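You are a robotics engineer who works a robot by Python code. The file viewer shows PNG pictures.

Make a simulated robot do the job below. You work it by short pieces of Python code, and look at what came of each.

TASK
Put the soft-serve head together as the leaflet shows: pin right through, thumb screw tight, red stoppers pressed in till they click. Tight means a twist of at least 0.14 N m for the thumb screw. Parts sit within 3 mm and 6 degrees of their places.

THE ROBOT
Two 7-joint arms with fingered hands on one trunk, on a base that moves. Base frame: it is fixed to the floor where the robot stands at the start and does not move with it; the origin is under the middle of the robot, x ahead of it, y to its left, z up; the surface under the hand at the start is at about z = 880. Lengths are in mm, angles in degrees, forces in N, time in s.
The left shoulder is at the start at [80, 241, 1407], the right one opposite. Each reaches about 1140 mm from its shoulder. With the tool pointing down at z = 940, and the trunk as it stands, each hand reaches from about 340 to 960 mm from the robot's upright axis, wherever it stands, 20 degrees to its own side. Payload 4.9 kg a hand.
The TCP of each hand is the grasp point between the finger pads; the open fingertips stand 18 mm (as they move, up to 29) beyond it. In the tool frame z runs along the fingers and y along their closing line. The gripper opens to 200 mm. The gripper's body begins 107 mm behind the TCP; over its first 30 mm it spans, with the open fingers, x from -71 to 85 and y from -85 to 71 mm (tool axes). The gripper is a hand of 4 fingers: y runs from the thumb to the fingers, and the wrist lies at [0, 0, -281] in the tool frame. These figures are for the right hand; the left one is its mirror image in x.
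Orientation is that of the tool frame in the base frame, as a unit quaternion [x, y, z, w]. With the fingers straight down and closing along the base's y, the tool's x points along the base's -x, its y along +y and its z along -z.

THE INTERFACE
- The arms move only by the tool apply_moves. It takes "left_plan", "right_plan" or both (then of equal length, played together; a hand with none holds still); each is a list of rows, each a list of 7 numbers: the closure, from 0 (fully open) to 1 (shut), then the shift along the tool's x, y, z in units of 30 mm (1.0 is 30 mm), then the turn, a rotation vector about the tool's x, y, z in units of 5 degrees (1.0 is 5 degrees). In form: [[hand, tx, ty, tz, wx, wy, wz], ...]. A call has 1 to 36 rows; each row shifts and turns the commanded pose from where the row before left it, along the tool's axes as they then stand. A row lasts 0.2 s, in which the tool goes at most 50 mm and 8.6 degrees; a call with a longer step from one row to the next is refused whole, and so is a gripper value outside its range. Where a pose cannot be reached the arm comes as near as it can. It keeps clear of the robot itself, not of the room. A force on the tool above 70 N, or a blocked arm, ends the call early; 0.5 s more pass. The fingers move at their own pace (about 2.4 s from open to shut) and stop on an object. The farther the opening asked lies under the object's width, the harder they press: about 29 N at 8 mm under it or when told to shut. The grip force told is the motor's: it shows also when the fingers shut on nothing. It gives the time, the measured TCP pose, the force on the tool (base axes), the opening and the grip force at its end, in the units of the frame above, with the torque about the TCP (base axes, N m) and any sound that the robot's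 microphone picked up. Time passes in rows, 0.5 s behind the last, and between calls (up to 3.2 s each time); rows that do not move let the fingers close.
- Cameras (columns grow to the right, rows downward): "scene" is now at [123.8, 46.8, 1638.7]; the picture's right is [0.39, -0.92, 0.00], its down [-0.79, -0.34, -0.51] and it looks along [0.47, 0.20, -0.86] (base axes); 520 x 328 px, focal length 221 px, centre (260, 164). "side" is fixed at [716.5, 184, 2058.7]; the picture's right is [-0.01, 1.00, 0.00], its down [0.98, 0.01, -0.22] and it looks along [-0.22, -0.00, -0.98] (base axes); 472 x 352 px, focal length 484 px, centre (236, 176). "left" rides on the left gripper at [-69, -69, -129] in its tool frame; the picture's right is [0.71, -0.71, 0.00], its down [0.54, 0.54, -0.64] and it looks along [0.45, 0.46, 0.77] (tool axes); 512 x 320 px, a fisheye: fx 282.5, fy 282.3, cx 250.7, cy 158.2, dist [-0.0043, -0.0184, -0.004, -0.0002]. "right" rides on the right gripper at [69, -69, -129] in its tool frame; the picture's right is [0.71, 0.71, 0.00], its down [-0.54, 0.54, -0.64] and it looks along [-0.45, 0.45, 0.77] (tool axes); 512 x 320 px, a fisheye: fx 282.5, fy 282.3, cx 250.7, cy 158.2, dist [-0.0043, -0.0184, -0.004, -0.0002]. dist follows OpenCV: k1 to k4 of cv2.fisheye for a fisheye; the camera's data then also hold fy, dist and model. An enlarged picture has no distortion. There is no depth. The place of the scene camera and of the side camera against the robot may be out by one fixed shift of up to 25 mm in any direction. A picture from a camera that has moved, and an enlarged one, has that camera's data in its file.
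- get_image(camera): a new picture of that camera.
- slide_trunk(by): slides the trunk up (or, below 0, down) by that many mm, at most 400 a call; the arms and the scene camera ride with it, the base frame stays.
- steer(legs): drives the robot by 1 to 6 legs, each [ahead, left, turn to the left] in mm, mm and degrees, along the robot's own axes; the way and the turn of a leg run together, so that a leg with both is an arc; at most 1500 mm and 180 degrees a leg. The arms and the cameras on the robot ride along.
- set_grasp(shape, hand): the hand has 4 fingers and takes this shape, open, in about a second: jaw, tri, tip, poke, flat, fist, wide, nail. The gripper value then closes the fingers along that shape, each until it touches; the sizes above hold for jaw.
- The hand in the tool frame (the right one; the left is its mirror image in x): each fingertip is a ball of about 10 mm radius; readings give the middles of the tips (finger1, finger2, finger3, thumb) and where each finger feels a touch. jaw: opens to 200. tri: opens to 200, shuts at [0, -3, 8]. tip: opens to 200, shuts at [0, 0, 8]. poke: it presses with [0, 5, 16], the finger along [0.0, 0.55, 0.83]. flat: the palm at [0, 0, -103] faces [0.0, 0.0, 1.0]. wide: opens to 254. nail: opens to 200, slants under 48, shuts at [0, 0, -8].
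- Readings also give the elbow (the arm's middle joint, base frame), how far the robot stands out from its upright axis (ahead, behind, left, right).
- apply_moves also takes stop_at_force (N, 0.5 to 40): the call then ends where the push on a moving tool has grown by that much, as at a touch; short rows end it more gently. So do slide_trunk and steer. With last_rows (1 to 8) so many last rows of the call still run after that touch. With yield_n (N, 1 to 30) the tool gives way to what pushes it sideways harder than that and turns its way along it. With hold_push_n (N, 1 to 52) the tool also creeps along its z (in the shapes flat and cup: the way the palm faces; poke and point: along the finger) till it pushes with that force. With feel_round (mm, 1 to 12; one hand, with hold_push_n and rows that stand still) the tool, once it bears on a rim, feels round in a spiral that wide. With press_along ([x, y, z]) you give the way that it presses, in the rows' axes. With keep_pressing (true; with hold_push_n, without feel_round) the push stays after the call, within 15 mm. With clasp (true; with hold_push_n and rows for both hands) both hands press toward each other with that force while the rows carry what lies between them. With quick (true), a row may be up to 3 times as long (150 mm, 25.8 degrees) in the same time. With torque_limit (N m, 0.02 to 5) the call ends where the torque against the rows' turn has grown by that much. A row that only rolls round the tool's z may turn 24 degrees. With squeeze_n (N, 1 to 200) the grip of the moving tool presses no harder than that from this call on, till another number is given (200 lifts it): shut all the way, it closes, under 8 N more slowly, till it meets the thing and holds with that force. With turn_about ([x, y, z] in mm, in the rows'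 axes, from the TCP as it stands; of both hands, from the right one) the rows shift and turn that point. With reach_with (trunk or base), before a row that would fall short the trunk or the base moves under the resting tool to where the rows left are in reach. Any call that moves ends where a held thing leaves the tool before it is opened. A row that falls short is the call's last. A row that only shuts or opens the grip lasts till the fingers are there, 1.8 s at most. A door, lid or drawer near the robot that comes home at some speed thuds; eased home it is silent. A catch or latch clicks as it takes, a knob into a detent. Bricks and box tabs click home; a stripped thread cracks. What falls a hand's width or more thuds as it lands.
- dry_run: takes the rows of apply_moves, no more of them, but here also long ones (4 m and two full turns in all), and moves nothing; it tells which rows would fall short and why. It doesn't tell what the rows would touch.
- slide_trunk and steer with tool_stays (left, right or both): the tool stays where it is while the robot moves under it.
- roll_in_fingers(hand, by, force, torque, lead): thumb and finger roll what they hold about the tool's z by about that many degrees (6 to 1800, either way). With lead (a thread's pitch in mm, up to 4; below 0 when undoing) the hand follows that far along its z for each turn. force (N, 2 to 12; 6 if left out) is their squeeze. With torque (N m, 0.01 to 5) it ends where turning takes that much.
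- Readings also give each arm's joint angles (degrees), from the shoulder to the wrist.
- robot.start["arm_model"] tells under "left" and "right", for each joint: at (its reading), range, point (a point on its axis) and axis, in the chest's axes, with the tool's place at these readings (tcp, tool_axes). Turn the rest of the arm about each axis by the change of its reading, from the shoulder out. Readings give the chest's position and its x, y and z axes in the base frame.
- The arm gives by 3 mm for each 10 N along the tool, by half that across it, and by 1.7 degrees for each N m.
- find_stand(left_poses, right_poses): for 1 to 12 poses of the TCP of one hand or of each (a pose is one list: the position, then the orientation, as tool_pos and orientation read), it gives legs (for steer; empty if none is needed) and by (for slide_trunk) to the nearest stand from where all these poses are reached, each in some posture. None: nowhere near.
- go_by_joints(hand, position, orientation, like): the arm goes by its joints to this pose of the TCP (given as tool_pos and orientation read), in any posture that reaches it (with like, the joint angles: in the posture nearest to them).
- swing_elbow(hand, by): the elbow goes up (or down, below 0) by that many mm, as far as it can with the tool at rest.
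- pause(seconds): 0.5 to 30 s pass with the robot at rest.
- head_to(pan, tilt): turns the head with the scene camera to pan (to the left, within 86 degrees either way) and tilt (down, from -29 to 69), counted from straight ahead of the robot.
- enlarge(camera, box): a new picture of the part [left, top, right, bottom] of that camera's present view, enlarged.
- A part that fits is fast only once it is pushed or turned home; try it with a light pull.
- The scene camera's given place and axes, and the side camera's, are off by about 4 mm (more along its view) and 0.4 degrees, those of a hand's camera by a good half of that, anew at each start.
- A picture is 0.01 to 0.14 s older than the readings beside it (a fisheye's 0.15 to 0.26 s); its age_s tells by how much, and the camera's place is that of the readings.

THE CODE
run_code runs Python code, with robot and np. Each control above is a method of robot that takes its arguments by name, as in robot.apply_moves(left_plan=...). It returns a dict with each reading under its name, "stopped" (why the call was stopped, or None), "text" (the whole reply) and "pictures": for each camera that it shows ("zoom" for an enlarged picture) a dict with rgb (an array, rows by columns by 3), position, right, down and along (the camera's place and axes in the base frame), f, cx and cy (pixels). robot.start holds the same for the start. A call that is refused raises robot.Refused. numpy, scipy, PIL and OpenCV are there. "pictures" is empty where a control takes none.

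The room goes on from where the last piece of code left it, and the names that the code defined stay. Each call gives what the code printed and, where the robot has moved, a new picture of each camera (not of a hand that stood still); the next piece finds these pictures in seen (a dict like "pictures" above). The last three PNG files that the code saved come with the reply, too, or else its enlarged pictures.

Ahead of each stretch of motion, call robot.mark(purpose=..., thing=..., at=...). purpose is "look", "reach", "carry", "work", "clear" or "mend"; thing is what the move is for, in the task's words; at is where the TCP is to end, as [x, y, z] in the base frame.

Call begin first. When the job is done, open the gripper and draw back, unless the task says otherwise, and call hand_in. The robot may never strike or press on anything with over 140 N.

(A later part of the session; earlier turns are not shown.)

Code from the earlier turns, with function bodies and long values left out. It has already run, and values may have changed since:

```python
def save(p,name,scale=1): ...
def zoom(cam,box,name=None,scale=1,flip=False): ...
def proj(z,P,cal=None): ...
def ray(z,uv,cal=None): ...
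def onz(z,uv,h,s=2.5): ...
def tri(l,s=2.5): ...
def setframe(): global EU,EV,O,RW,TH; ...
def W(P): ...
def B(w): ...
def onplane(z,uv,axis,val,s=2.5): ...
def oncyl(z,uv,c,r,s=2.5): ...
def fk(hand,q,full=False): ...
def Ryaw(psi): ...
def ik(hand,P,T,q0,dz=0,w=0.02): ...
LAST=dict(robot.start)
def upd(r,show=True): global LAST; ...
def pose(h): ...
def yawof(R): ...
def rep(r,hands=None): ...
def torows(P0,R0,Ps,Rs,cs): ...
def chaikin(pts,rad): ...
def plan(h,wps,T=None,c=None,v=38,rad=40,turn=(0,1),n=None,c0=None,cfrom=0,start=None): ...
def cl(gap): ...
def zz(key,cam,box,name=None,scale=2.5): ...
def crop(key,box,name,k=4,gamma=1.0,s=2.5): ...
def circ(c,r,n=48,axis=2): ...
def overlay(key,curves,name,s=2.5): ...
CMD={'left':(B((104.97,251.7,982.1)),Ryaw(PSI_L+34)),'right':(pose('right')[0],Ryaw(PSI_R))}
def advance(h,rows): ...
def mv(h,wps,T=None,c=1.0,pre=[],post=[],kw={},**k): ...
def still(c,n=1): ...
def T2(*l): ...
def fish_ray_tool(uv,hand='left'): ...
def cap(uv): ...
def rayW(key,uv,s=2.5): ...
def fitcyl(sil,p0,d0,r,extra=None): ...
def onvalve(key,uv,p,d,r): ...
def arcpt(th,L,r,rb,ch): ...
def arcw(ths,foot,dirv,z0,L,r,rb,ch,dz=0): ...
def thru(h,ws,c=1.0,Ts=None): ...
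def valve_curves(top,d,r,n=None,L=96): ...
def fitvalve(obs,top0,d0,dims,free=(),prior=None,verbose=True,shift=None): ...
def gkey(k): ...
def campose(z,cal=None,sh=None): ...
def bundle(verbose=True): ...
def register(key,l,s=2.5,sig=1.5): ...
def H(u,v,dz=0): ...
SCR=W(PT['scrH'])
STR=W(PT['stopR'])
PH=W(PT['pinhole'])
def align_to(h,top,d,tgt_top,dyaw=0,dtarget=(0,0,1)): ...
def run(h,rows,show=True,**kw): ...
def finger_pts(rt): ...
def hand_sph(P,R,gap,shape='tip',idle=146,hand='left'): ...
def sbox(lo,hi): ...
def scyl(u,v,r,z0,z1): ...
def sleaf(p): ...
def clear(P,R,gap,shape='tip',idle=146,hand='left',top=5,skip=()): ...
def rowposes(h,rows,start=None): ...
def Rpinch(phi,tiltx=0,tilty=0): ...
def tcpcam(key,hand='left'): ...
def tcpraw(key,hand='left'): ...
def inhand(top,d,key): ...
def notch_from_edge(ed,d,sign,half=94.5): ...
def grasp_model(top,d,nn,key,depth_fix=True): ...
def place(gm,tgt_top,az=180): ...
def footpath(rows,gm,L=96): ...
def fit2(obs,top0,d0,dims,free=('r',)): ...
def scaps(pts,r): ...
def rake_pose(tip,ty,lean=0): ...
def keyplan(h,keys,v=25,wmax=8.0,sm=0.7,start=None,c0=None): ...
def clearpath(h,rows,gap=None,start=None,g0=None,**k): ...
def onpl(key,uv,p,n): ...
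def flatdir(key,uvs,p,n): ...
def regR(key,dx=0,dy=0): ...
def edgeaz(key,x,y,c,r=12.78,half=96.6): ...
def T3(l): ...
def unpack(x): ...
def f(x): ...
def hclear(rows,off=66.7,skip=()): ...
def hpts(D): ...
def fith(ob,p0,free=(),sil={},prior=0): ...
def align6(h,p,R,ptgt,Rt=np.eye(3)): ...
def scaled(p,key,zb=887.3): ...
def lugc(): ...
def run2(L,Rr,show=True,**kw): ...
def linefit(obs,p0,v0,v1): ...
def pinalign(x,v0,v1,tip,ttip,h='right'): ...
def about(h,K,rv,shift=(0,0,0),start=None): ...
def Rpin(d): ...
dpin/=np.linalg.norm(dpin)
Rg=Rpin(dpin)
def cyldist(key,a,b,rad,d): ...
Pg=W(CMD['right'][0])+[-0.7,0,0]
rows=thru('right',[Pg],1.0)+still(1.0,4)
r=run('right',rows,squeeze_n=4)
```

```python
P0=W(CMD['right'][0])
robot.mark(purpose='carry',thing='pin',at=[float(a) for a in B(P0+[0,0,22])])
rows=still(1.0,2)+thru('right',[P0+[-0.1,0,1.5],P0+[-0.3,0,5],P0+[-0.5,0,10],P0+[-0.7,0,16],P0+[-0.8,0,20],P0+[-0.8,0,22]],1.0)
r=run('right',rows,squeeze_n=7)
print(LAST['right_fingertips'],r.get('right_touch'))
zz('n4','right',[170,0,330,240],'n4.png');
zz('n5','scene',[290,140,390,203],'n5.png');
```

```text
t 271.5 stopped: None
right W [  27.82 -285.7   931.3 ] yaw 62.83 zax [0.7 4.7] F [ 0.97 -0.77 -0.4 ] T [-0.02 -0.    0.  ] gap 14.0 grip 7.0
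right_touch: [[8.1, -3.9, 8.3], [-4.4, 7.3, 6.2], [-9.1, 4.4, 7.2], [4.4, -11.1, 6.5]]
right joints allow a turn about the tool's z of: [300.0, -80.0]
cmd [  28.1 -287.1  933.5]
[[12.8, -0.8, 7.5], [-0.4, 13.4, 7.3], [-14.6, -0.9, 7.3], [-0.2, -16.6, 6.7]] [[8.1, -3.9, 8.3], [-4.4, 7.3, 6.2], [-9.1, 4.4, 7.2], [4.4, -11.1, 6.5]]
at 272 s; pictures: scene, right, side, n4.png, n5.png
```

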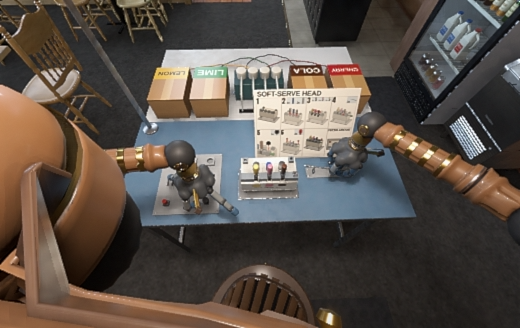

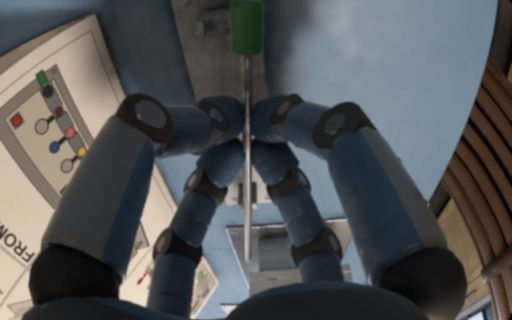

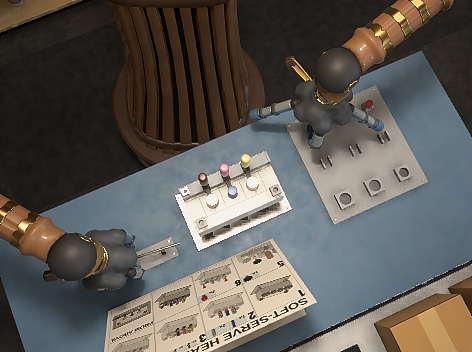

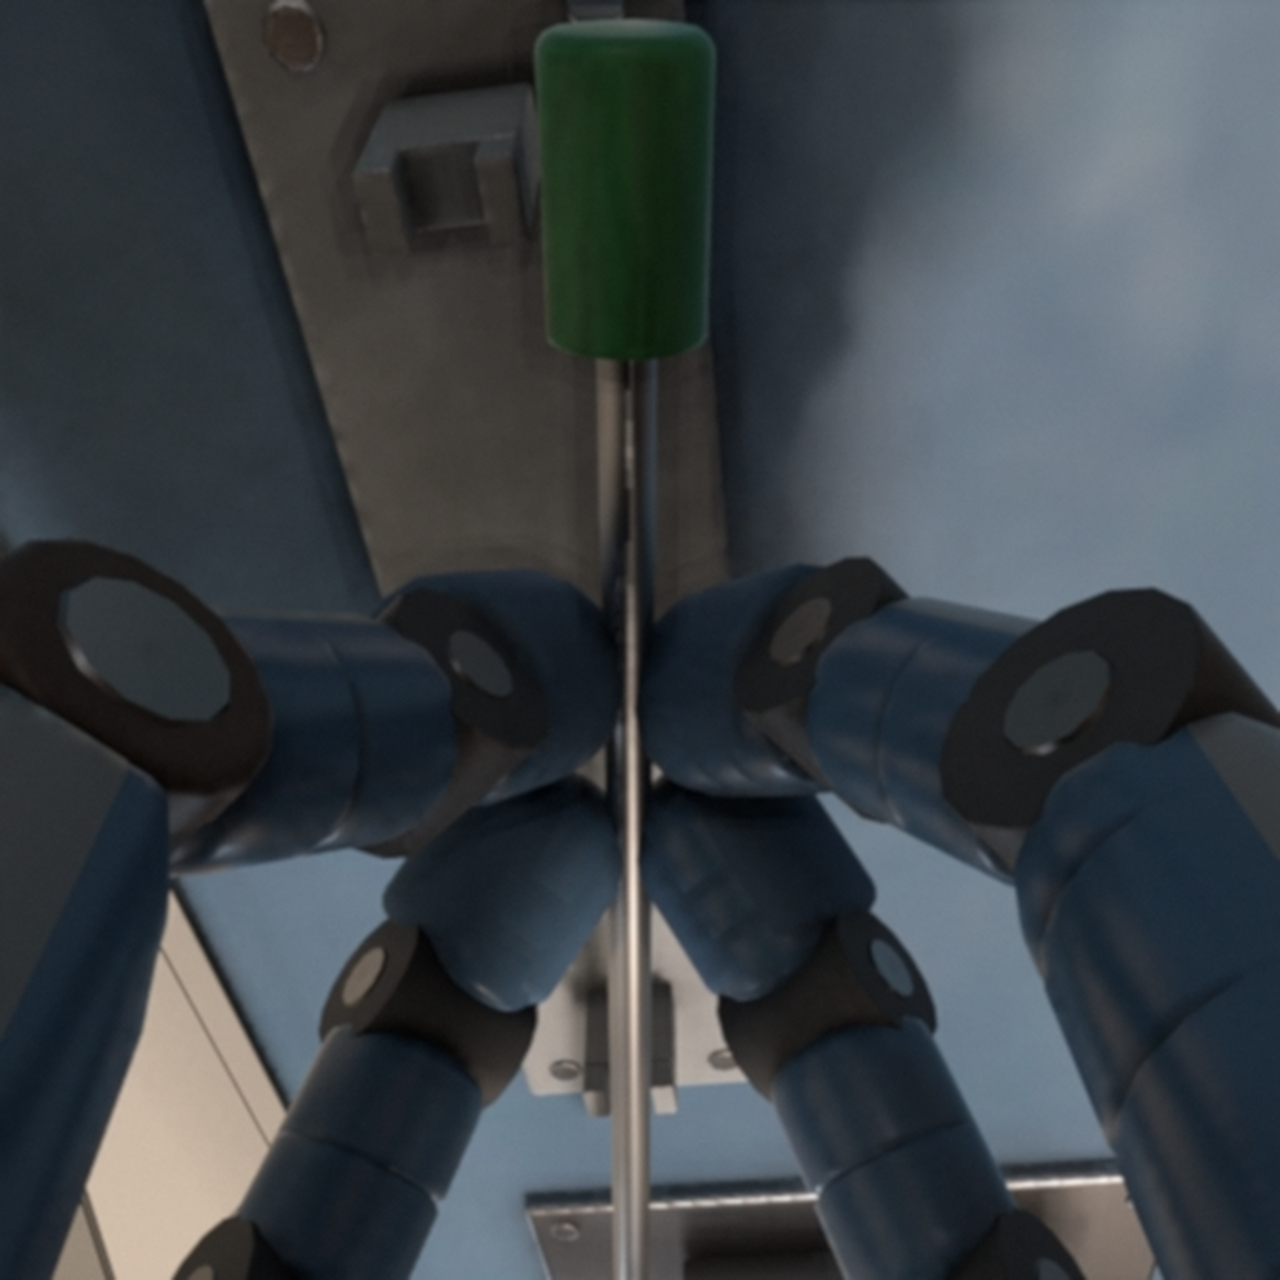

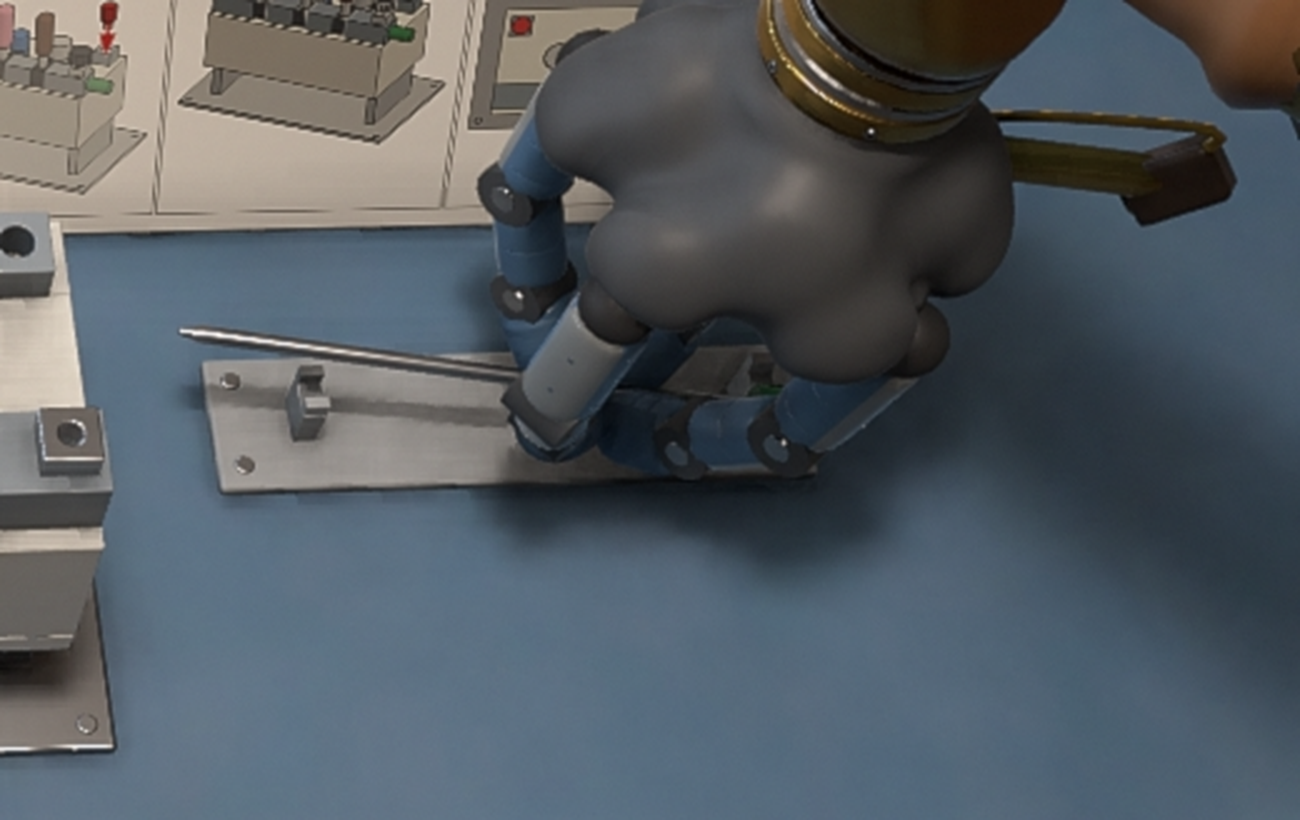

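```python
Ri=Rpin([0,1,0]);Pi=np.array([-41.3,-253,1023.5])
rows=plan('right',[[10,-283,975],[-38,-268,1020],Pi],Ri,1.0,v=17,rad=30,start=CMD['right'],turn=(0,0.8))
print(len(rows),clearpath('right',rows,gap=14,shape='jaw'))
d=robot.dry_run(right_plan=rows);print(d['text'][:300])
robot.mark(purpose='carry',thing='pin',at=[float(a) for a in B(Pi)])
r=run('right',rows)
print(LAST['right_fingertips'],r.get('right_touch'))
zz('o1','right',[200,190,300,290],'o1.png');
zz('o2','scene',[270,150,350,200],'o2.png');
zz('o3','side',[120,170,210,237],'o3.png');
```

```text
10 [(29.9, 'pinplate', 1, 0), (34.9, 'table', 2, 0), (36.9, 'cradle1', 1, 0), (61.1, 'cradle2', 0, 0), (79.4, 'leaf', 3, 0), (106.6, 'boss', 3, 9)]
every row is in reach
right fingertips at the last pose, as now bent (base frame): [[581.0, -74.0, 1013.0], [573.0, -57.0, 1014.0], [591.0, -48.0, 1014.0], [600.0, -67.0, 1014.0]]
t 274.0 stopped: None
right W [ -43.42 -251.04 1020.8 ] yaw 69.64 zax [0.28 0.4 ] F [0.79 0.3  0.3 ] T [0.02 0.   0.  ] gap 13.6 grip 7.4
right_touch: [[8.3, -4.3, 8.9], [-4.1, 6.8, 7.7], [-9.9, 3.9, 6.9], [4.5, -10.6, 7.1]]
right joints allow a turn about the tool's z of: [280.0, -90.0]
cmd [ -41.3 -253.  1023.5]
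[[12.8, -0.8, 7.5], [0.7, 13.1, 8.1], [-14.6, -0.9, 7.3], [-0.2, -16.6, 6.7]] [[8.3, -4.3, 8.9], [-4.1, 6.8, 7.7], [-9.9, 3.9, 6.9], [4.5, -10.6, 7.1]]
at 274 s; pictures: scene, right, side, o1.png, o2.png, o3.png
```

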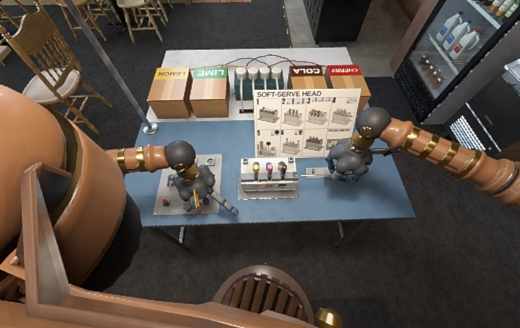

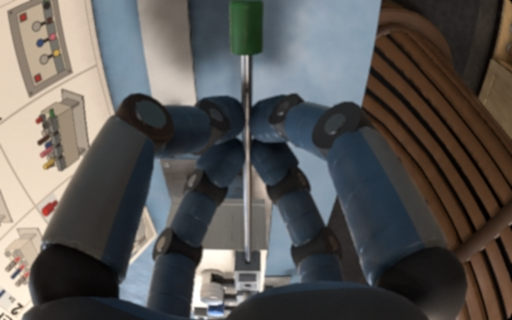

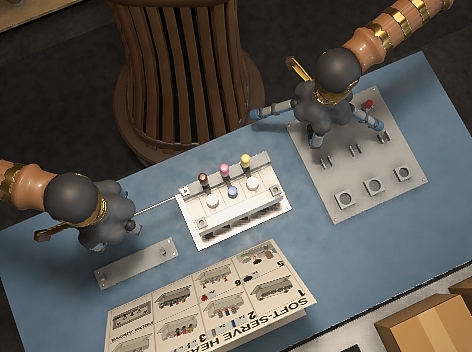

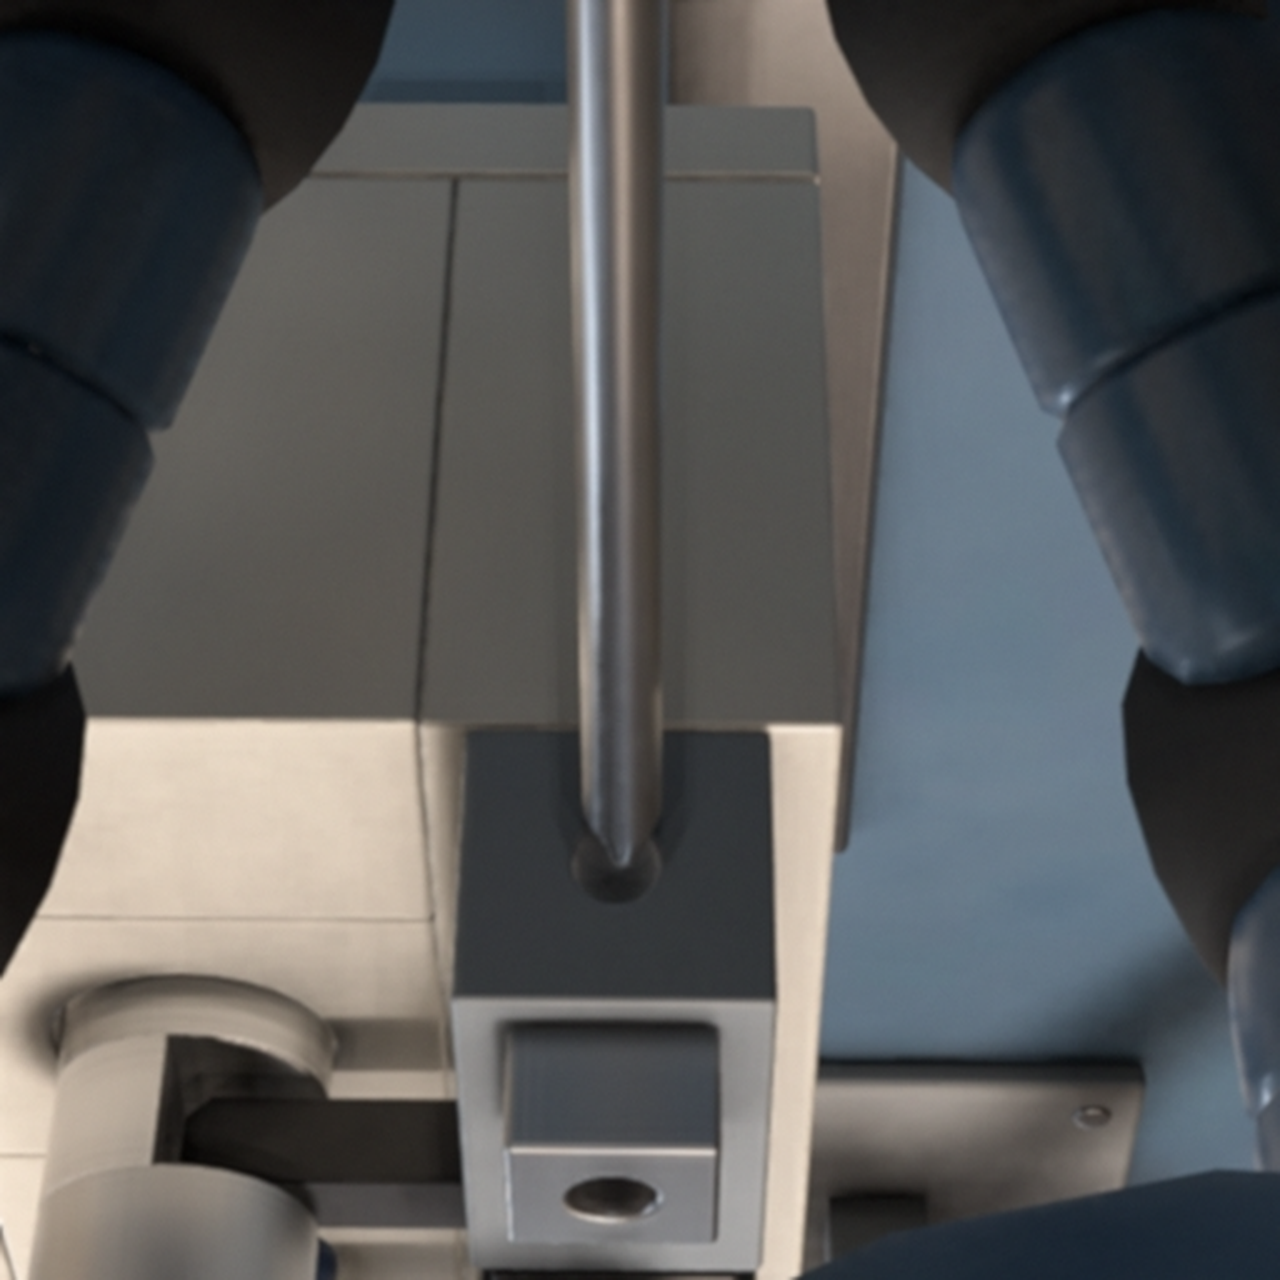

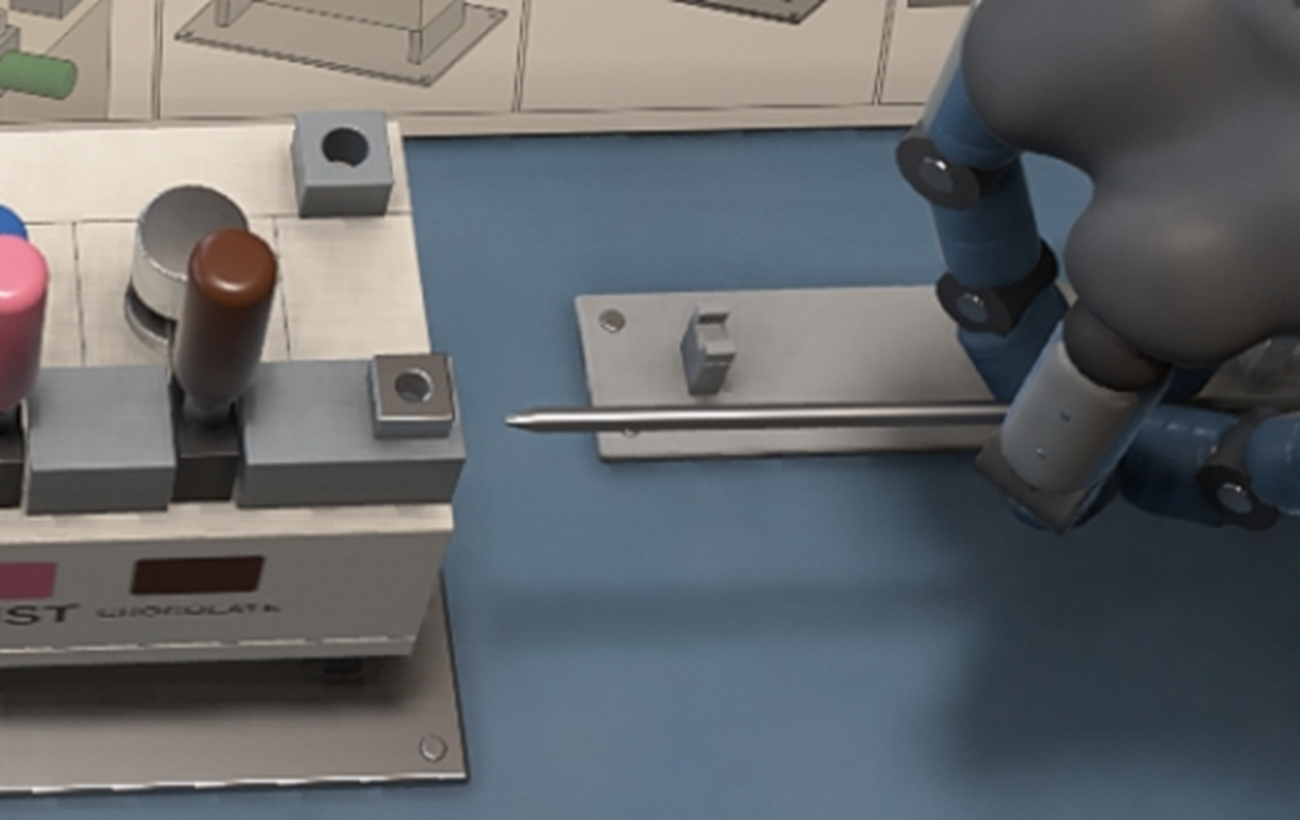

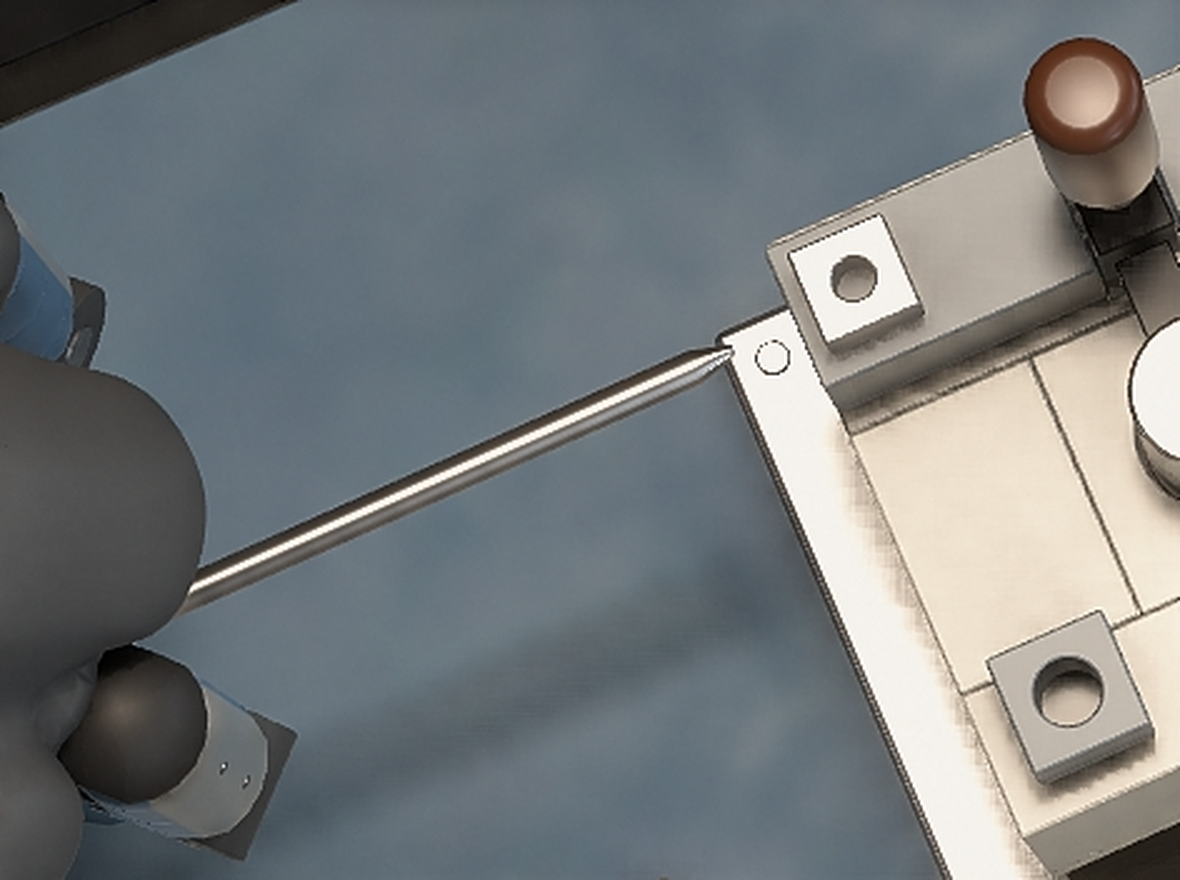

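```python
register('o1',[(PH,(616,868)),(SCR,(611,1196))])
register('o2',[(SCR,(412,385)),(STR,(345,148))])
register('o3',[(SCR,(854,278)),(STR,(1068,691))])
print(T3([('o1',(621,866)),('o2',(506,421)),('o3',(735,351))]))
print(T3([('o1',(621,866)),('o3',(735,351))]),T3([('o2',(506,421)),('o3',(735,351))]))
x=linefit({'o2':[(506,421),(750,416),(1000,412)],'o3':[(735,351),(470,471),(195,595)]},(-41,1014),-230,-115)
x=linefit({'o2':[(506,421),(750,416),(1000,412)],'o3':[(735,351),(470,471),(195,595)],'o1':[(617,20),(620,400),(622,780)]},(-41,1014),-230,-115)
overlay('o2',[np.array([[-40.8,-240,1013.9],[-40.8,-105,1013.9]])],'a.png')
overlay('o3',[np.array([[-40.8,-240,1013.9],[-40.8,-105,1013.9]])],'b.png')
```

```text
o1 shift [-0.54 -1.84  0.55] maxres 0.27
o2 shift [-0.48  0.03  0.77] maxres 0.13
o3 shift [ 0.03 -0.06  0.03] maxres 0.04
(array([ -41.55, -116.25, 1019.76]), array([0.37, 0.59, 0.39]))
(array([ -41.26, -116.18, 1020.06]), array([0.17, 0.17])) (array([ -41.48, -116.48, 1018.5 ]), array([0.21, 0.21]))
line: at v=-230 u -40.71 z 1014.43; at v=-115 u -41.44 z 1018.47; yaw 0.36 pitch 2.01 rms 0.04
line: at v=-230 u -40.85 z 1014.57; at v=-115 u -41.48 z 1018.47; yaw 0.31 pitch 1.94 rms 0.12
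at 274 s; pictures: a.png, b.png
```

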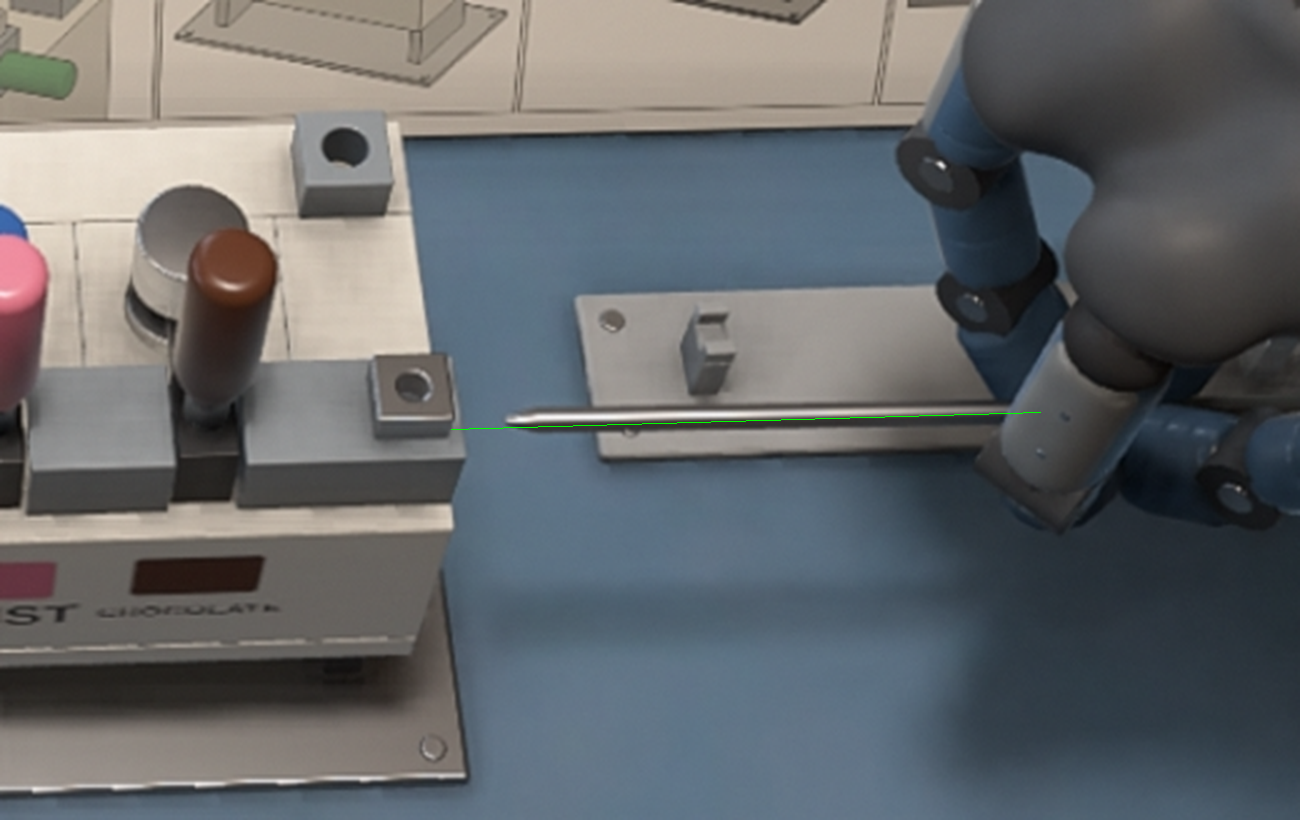

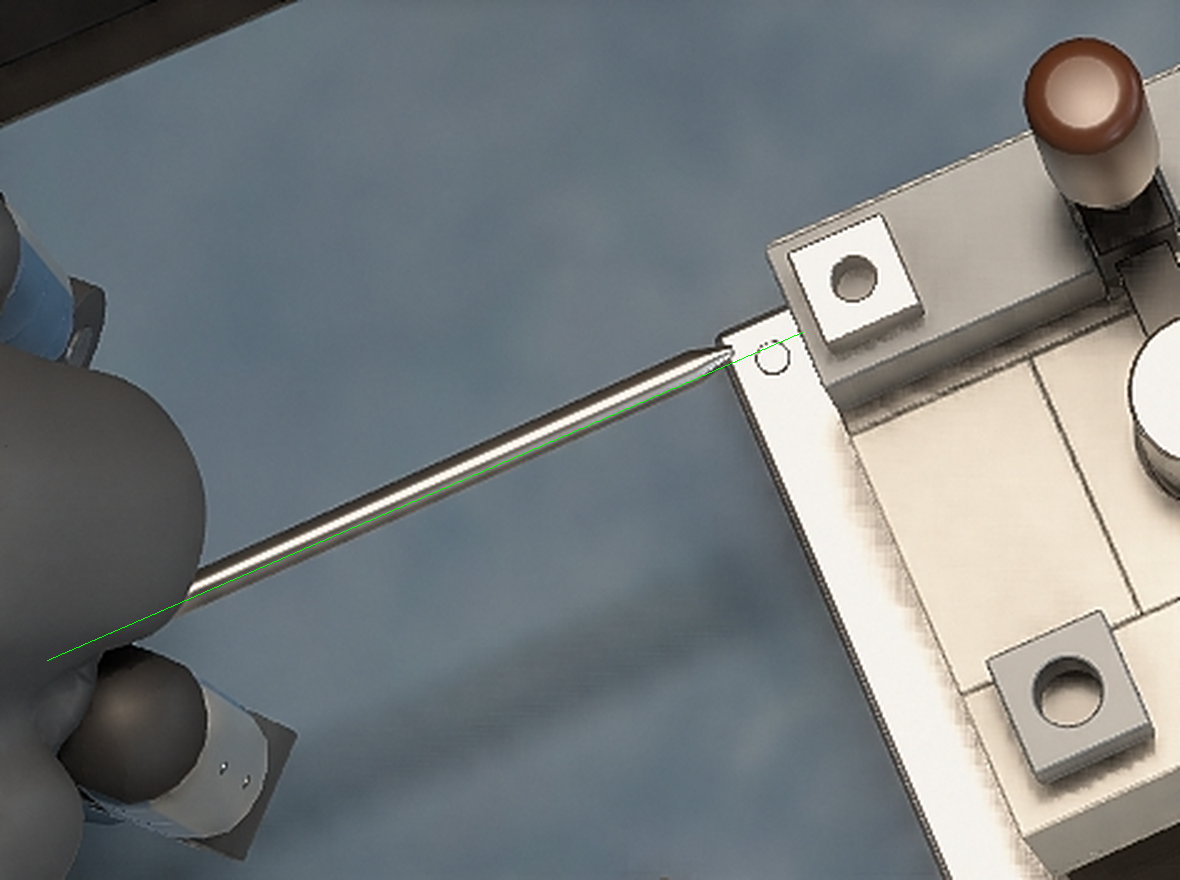

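```python
x=[-40.85,1014.5,-41.35,1019.6]
Pn,Rn=pinalign(x,-230,-116.2,[-41.35,-116.2,1019.6],[-40.8,-106.5,1013.9])
print(Pn,Rn[:,2]@RW*57.3)
robot.mark(purpose='carry',thing='pin',at=[float(a) for a in B(Pn)])
rows=plan('right',[Pn],Rn,1.0,n=4,start=CMD['right'],turn=(0,0.75))
r=run('right',rows,stop_at_force=3)
zz('o4','right',[200,190,300,290],'o4.png');
zz('o5','scene',[270,150,350,200],'o5.png');
zz('o6','side',[120,170,210,237],'o6.png');
```

```text
[ -41.35 -242.99 1023.92] [ -0.01  -2.57 -57.24]
t 275.1 stopped: None
right W [ -41.02 -243.12 1021.6 ] yaw 69.54 zax [ 0.41 -2.26] F [ 0.81 -0.15 -0.7 ] T [-0.04 -0.01  0.03] gap 13.6 grip 6.9
right_touch: [[7.9, -5.0, 6.2], [-4.1, 8.3, 8.2], [-10.2, 3.9, 7.7], [5.0, -11.1, 6.6]]
right joints allow a turn about the tool's z of: [270.0, -100.0]
cmd [ -41.35 -242.99 1023.92]
at 275 s; pictures: scene, right, side, o4.png, o5.png, o6.png
```

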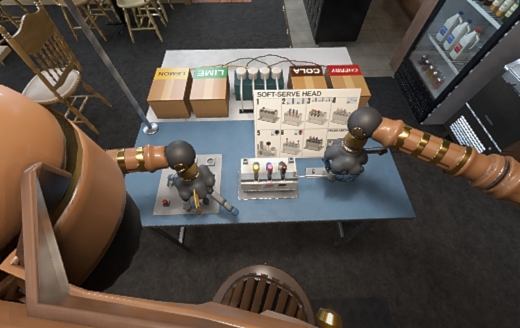

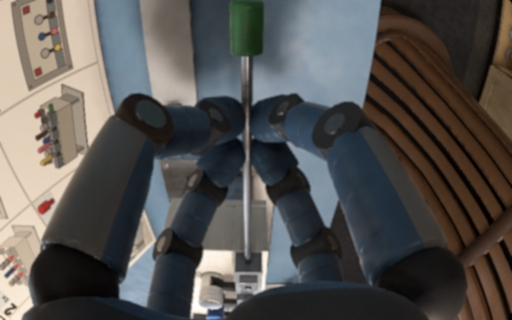

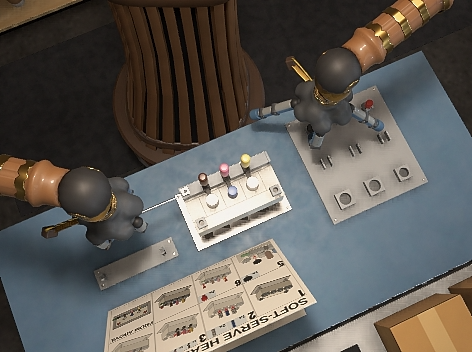

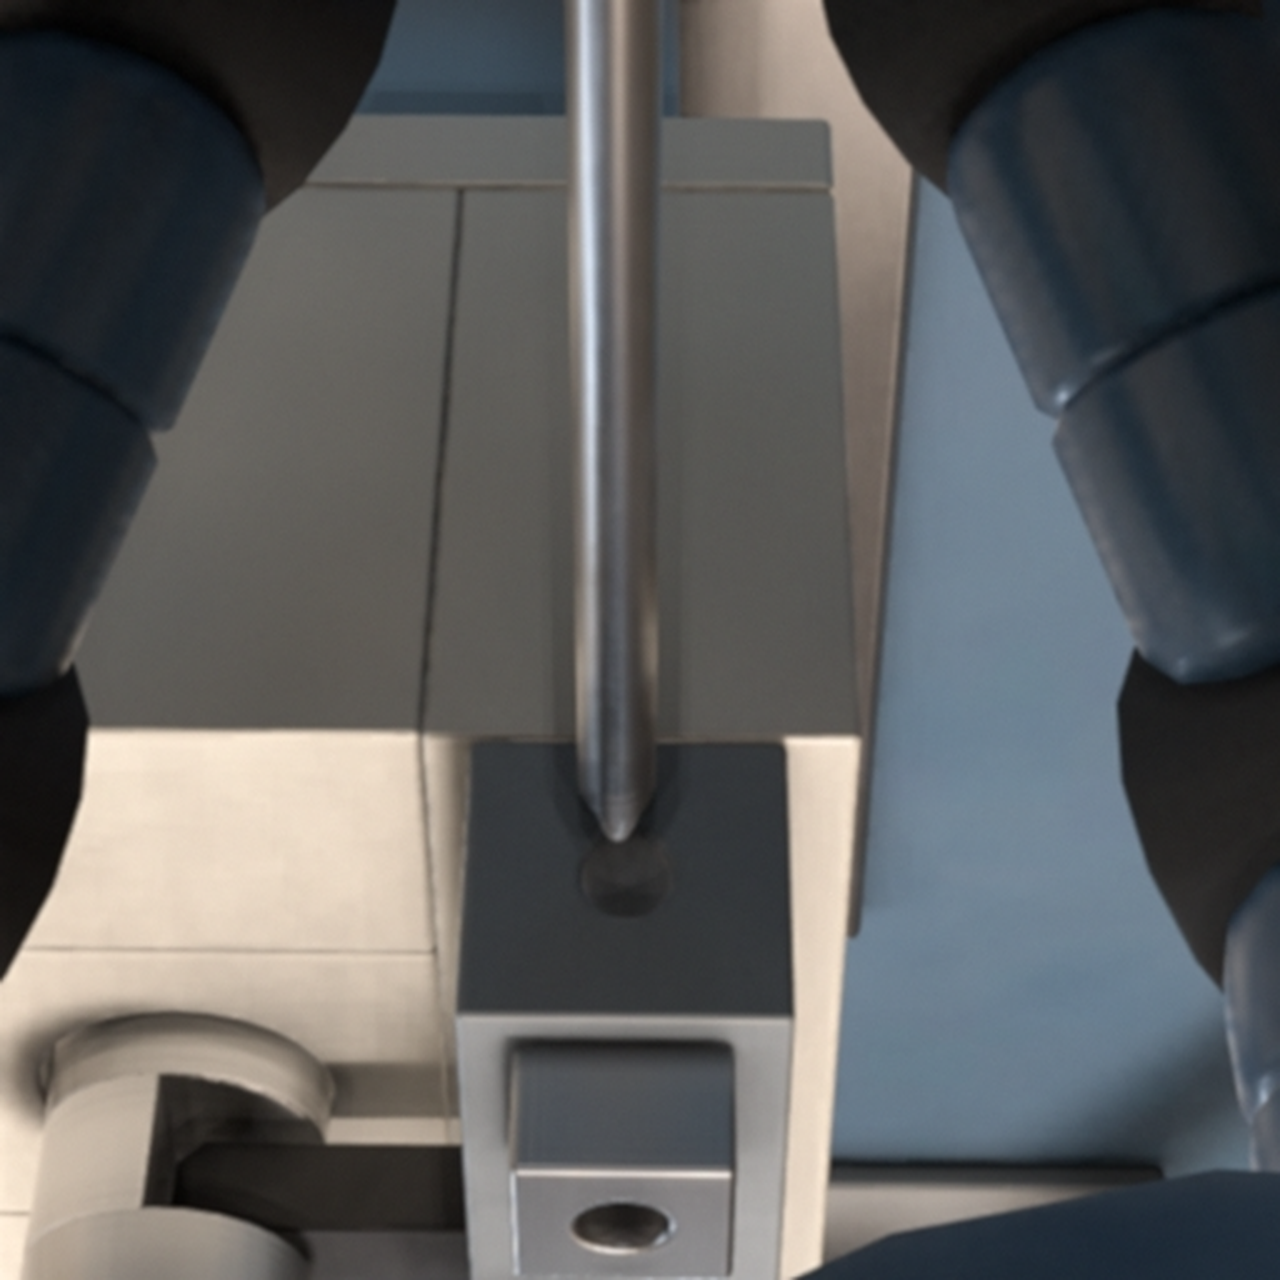

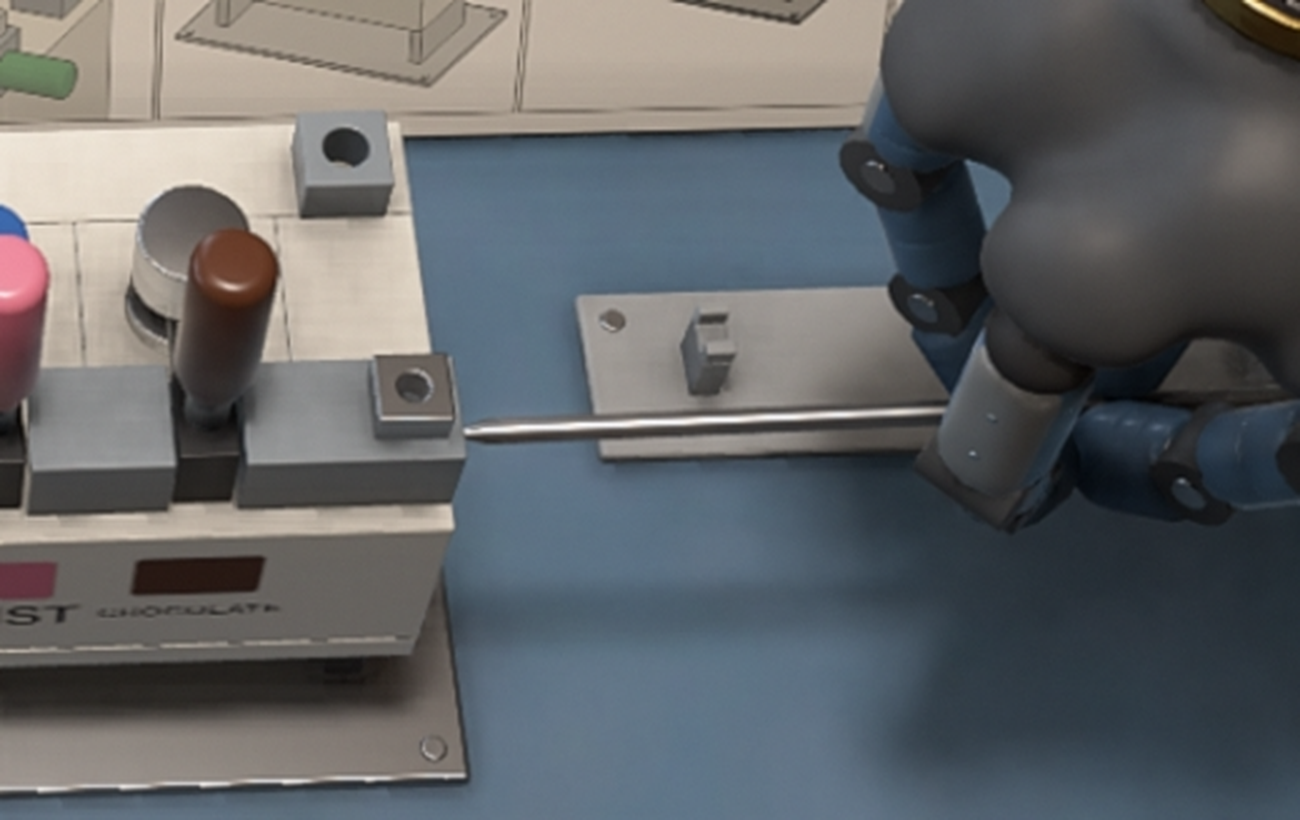

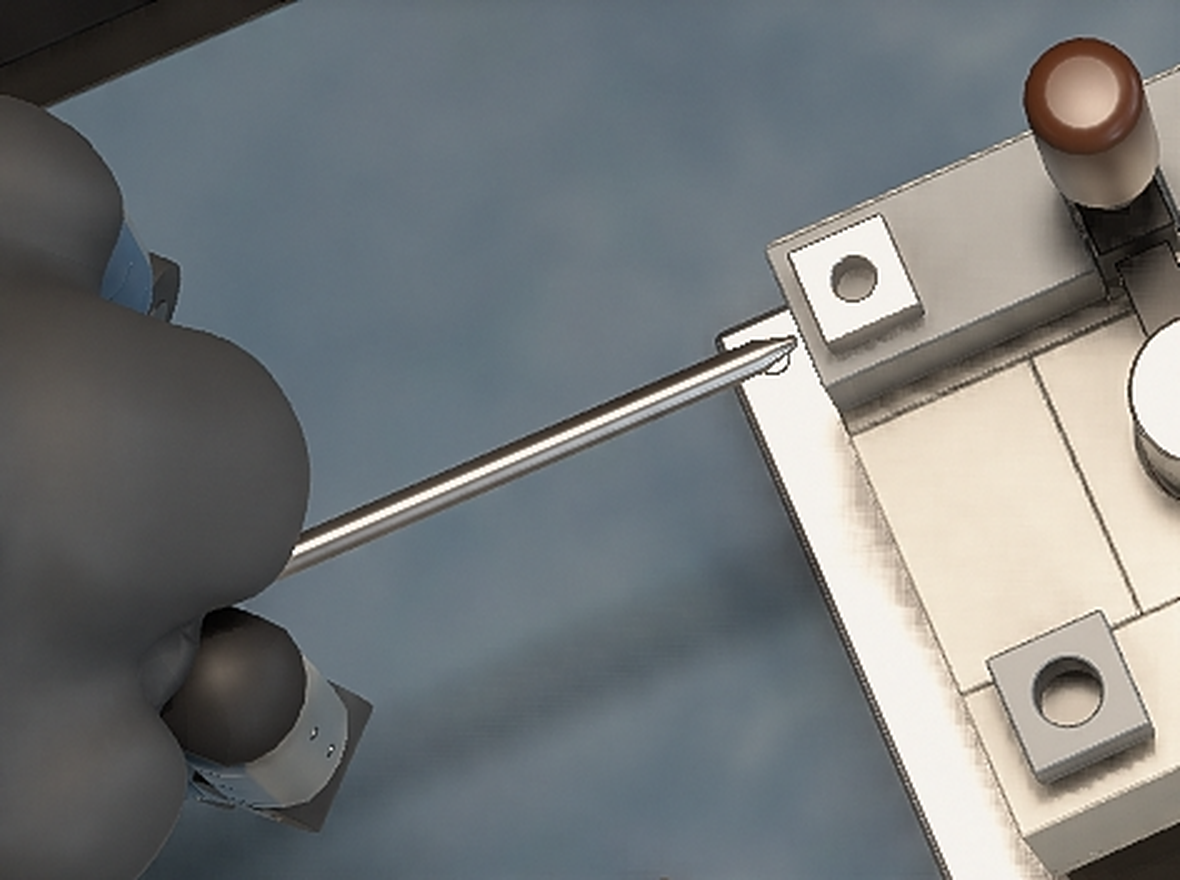

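```python
register('o4',[(PH,(626,879)),(SCR,(623,1226))])
register('o5',[(SCR,(412,385)),(STR,(345,148))])
register('o6',[(SCR,(854,278)),(STR,(1068,691))])
print(T3([('o4',(617,841)),('o5',(464,433)),('o6',(797,341))]))
print(T3([('o4',(617,841)),('o6',(797,341))]),T3([('o5',(464,433)),('o6',(797,341))]))
x=linefit({'o5':[(464,433),(750,421),(940,414)],'o6':[(797,341),(550,447),(296,559)],'o4':[(614,20),(616,400),(617,770)]},(-41,1014),-230,-106)
for k in ['n3','n4']:
    pass
zz('o7','right',[170,0,330,240],'o7.png');
```

```text
o4 shift [-0.84 -2.72 -0.82] maxres 0.11
o5 shift [-0.62 -0.17  0.75] maxres 0.13
o6 shift [ 0.03 -0.06  0.03] maxres 0.04
(array([ -40.38, -107.3 , 1012.  ]), array([0.32, 1.05, 0.87]))
(array([ -40.15, -106.47, 1011.68]), array([0.08, 0.08])) (array([ -40.5 , -107.37, 1011.57]), array([0.94, 0.94]))
line: at v=-230 u -40.10 z 1013.40; at v=-106 u -40.32 z 1011.05; yaw 0.10 pitch -1.09 rms 0.11
at 275 s; pictures: o7.png
```

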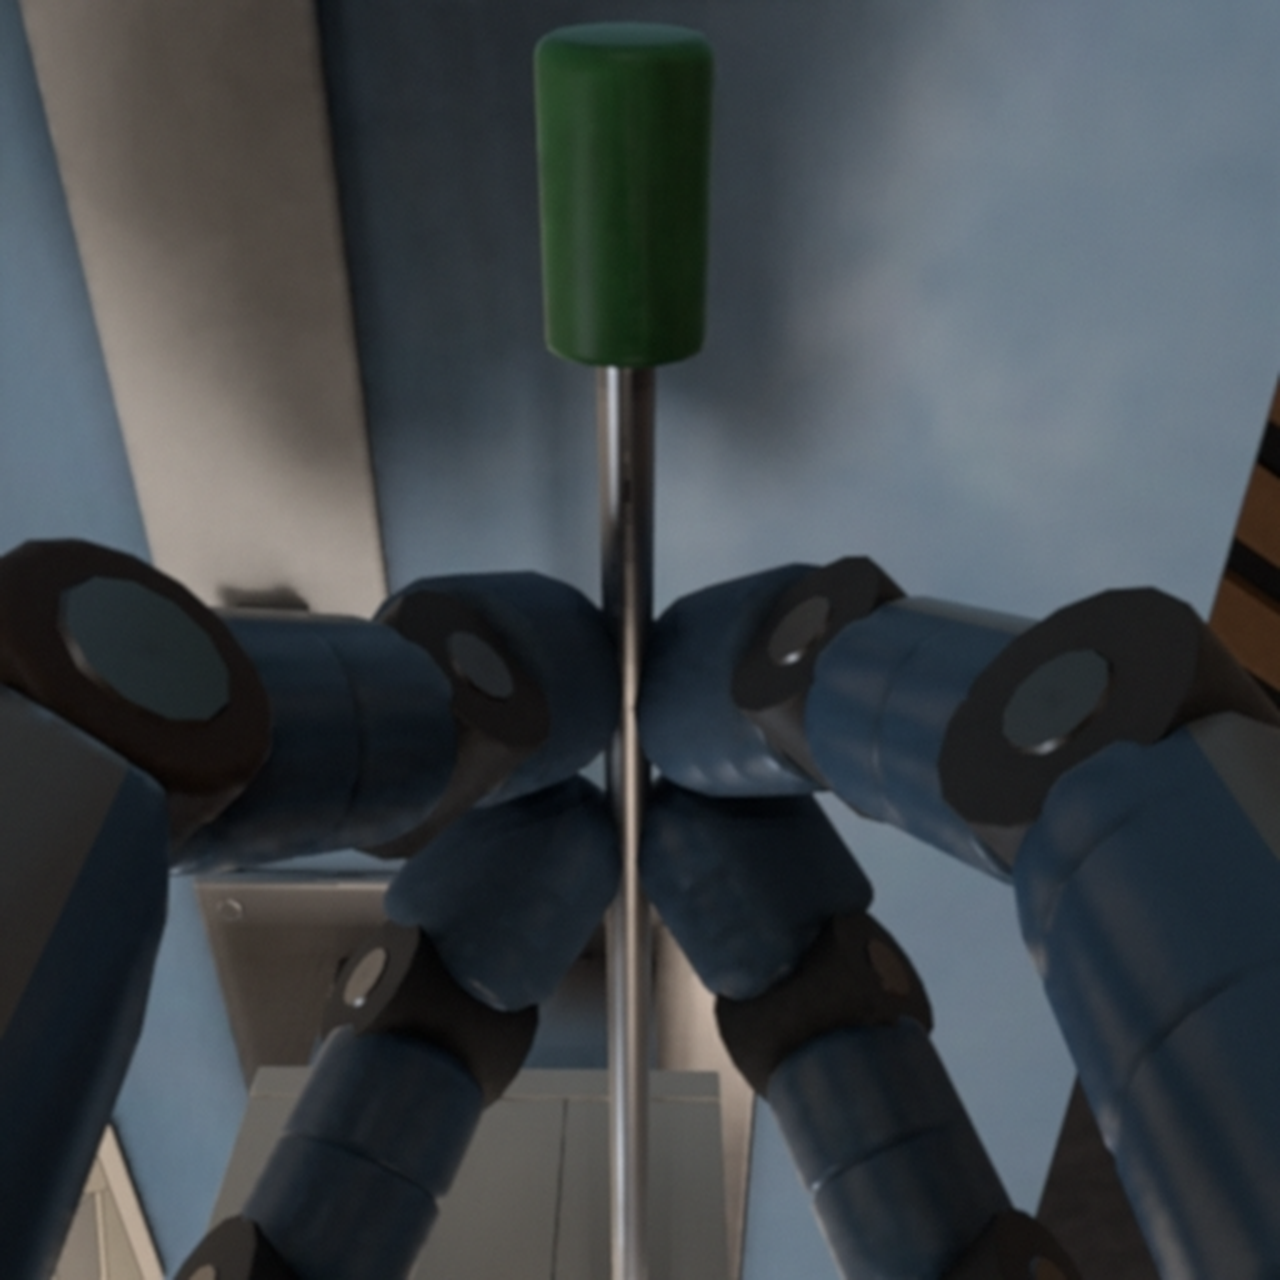

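```python
x=[-40.1,1013.5,-40.2,1011.5]
Pn,Rn=pinalign(x,-230,-106.5,[-40.2,-106.5,1011.5],[-40.7,-106.5,1013.9])
print(Pn,Rn[:,2]@RW*57.3)
robot.mark(purpose='work',thing='pin',at=[float(a) for a in B(Pn+[0,30,0])])
rows=thru('right',[Pn+[0,dv,0] for dv in [0,1,3,6,10,15,20,25,30]],1.0,[Rn]*9)
r=run('right',rows,stop_at_force=3)
zz('o4','right',[200,190,300,290],'o4.png');
zz('o5','scene',[270,150,350,200],'o5.png');
zz('o6','side',[120,170,210,237],'o6.png');
```

```text
[ -41.96 -243.17 1024.11] [ -0.01  -1.64 -57.28]
t 277.3 stopped: None
right W [ -44.2  -212.22 1020.4 ] yaw 69.64 zax [ 0.25 -1.35] F [-0.19  0.31 -1.5 ] T [-0.01 -0.    0.  ] gap 13.9 grip 6.9
right_touch: [[8.0, -4.8, 7.3], [-5.3, 7.9, 8.5], [-9.5, 4.5, 7.0], [4.2, -11.7, 7.3]]
right joints allow a turn about the tool's z of: [270.0, -100.0]
cmd [ -41.96 -213.17 1024.11]
at 277 s; pictures: scene, right, side, o4.png, o5.png, o6.png
```

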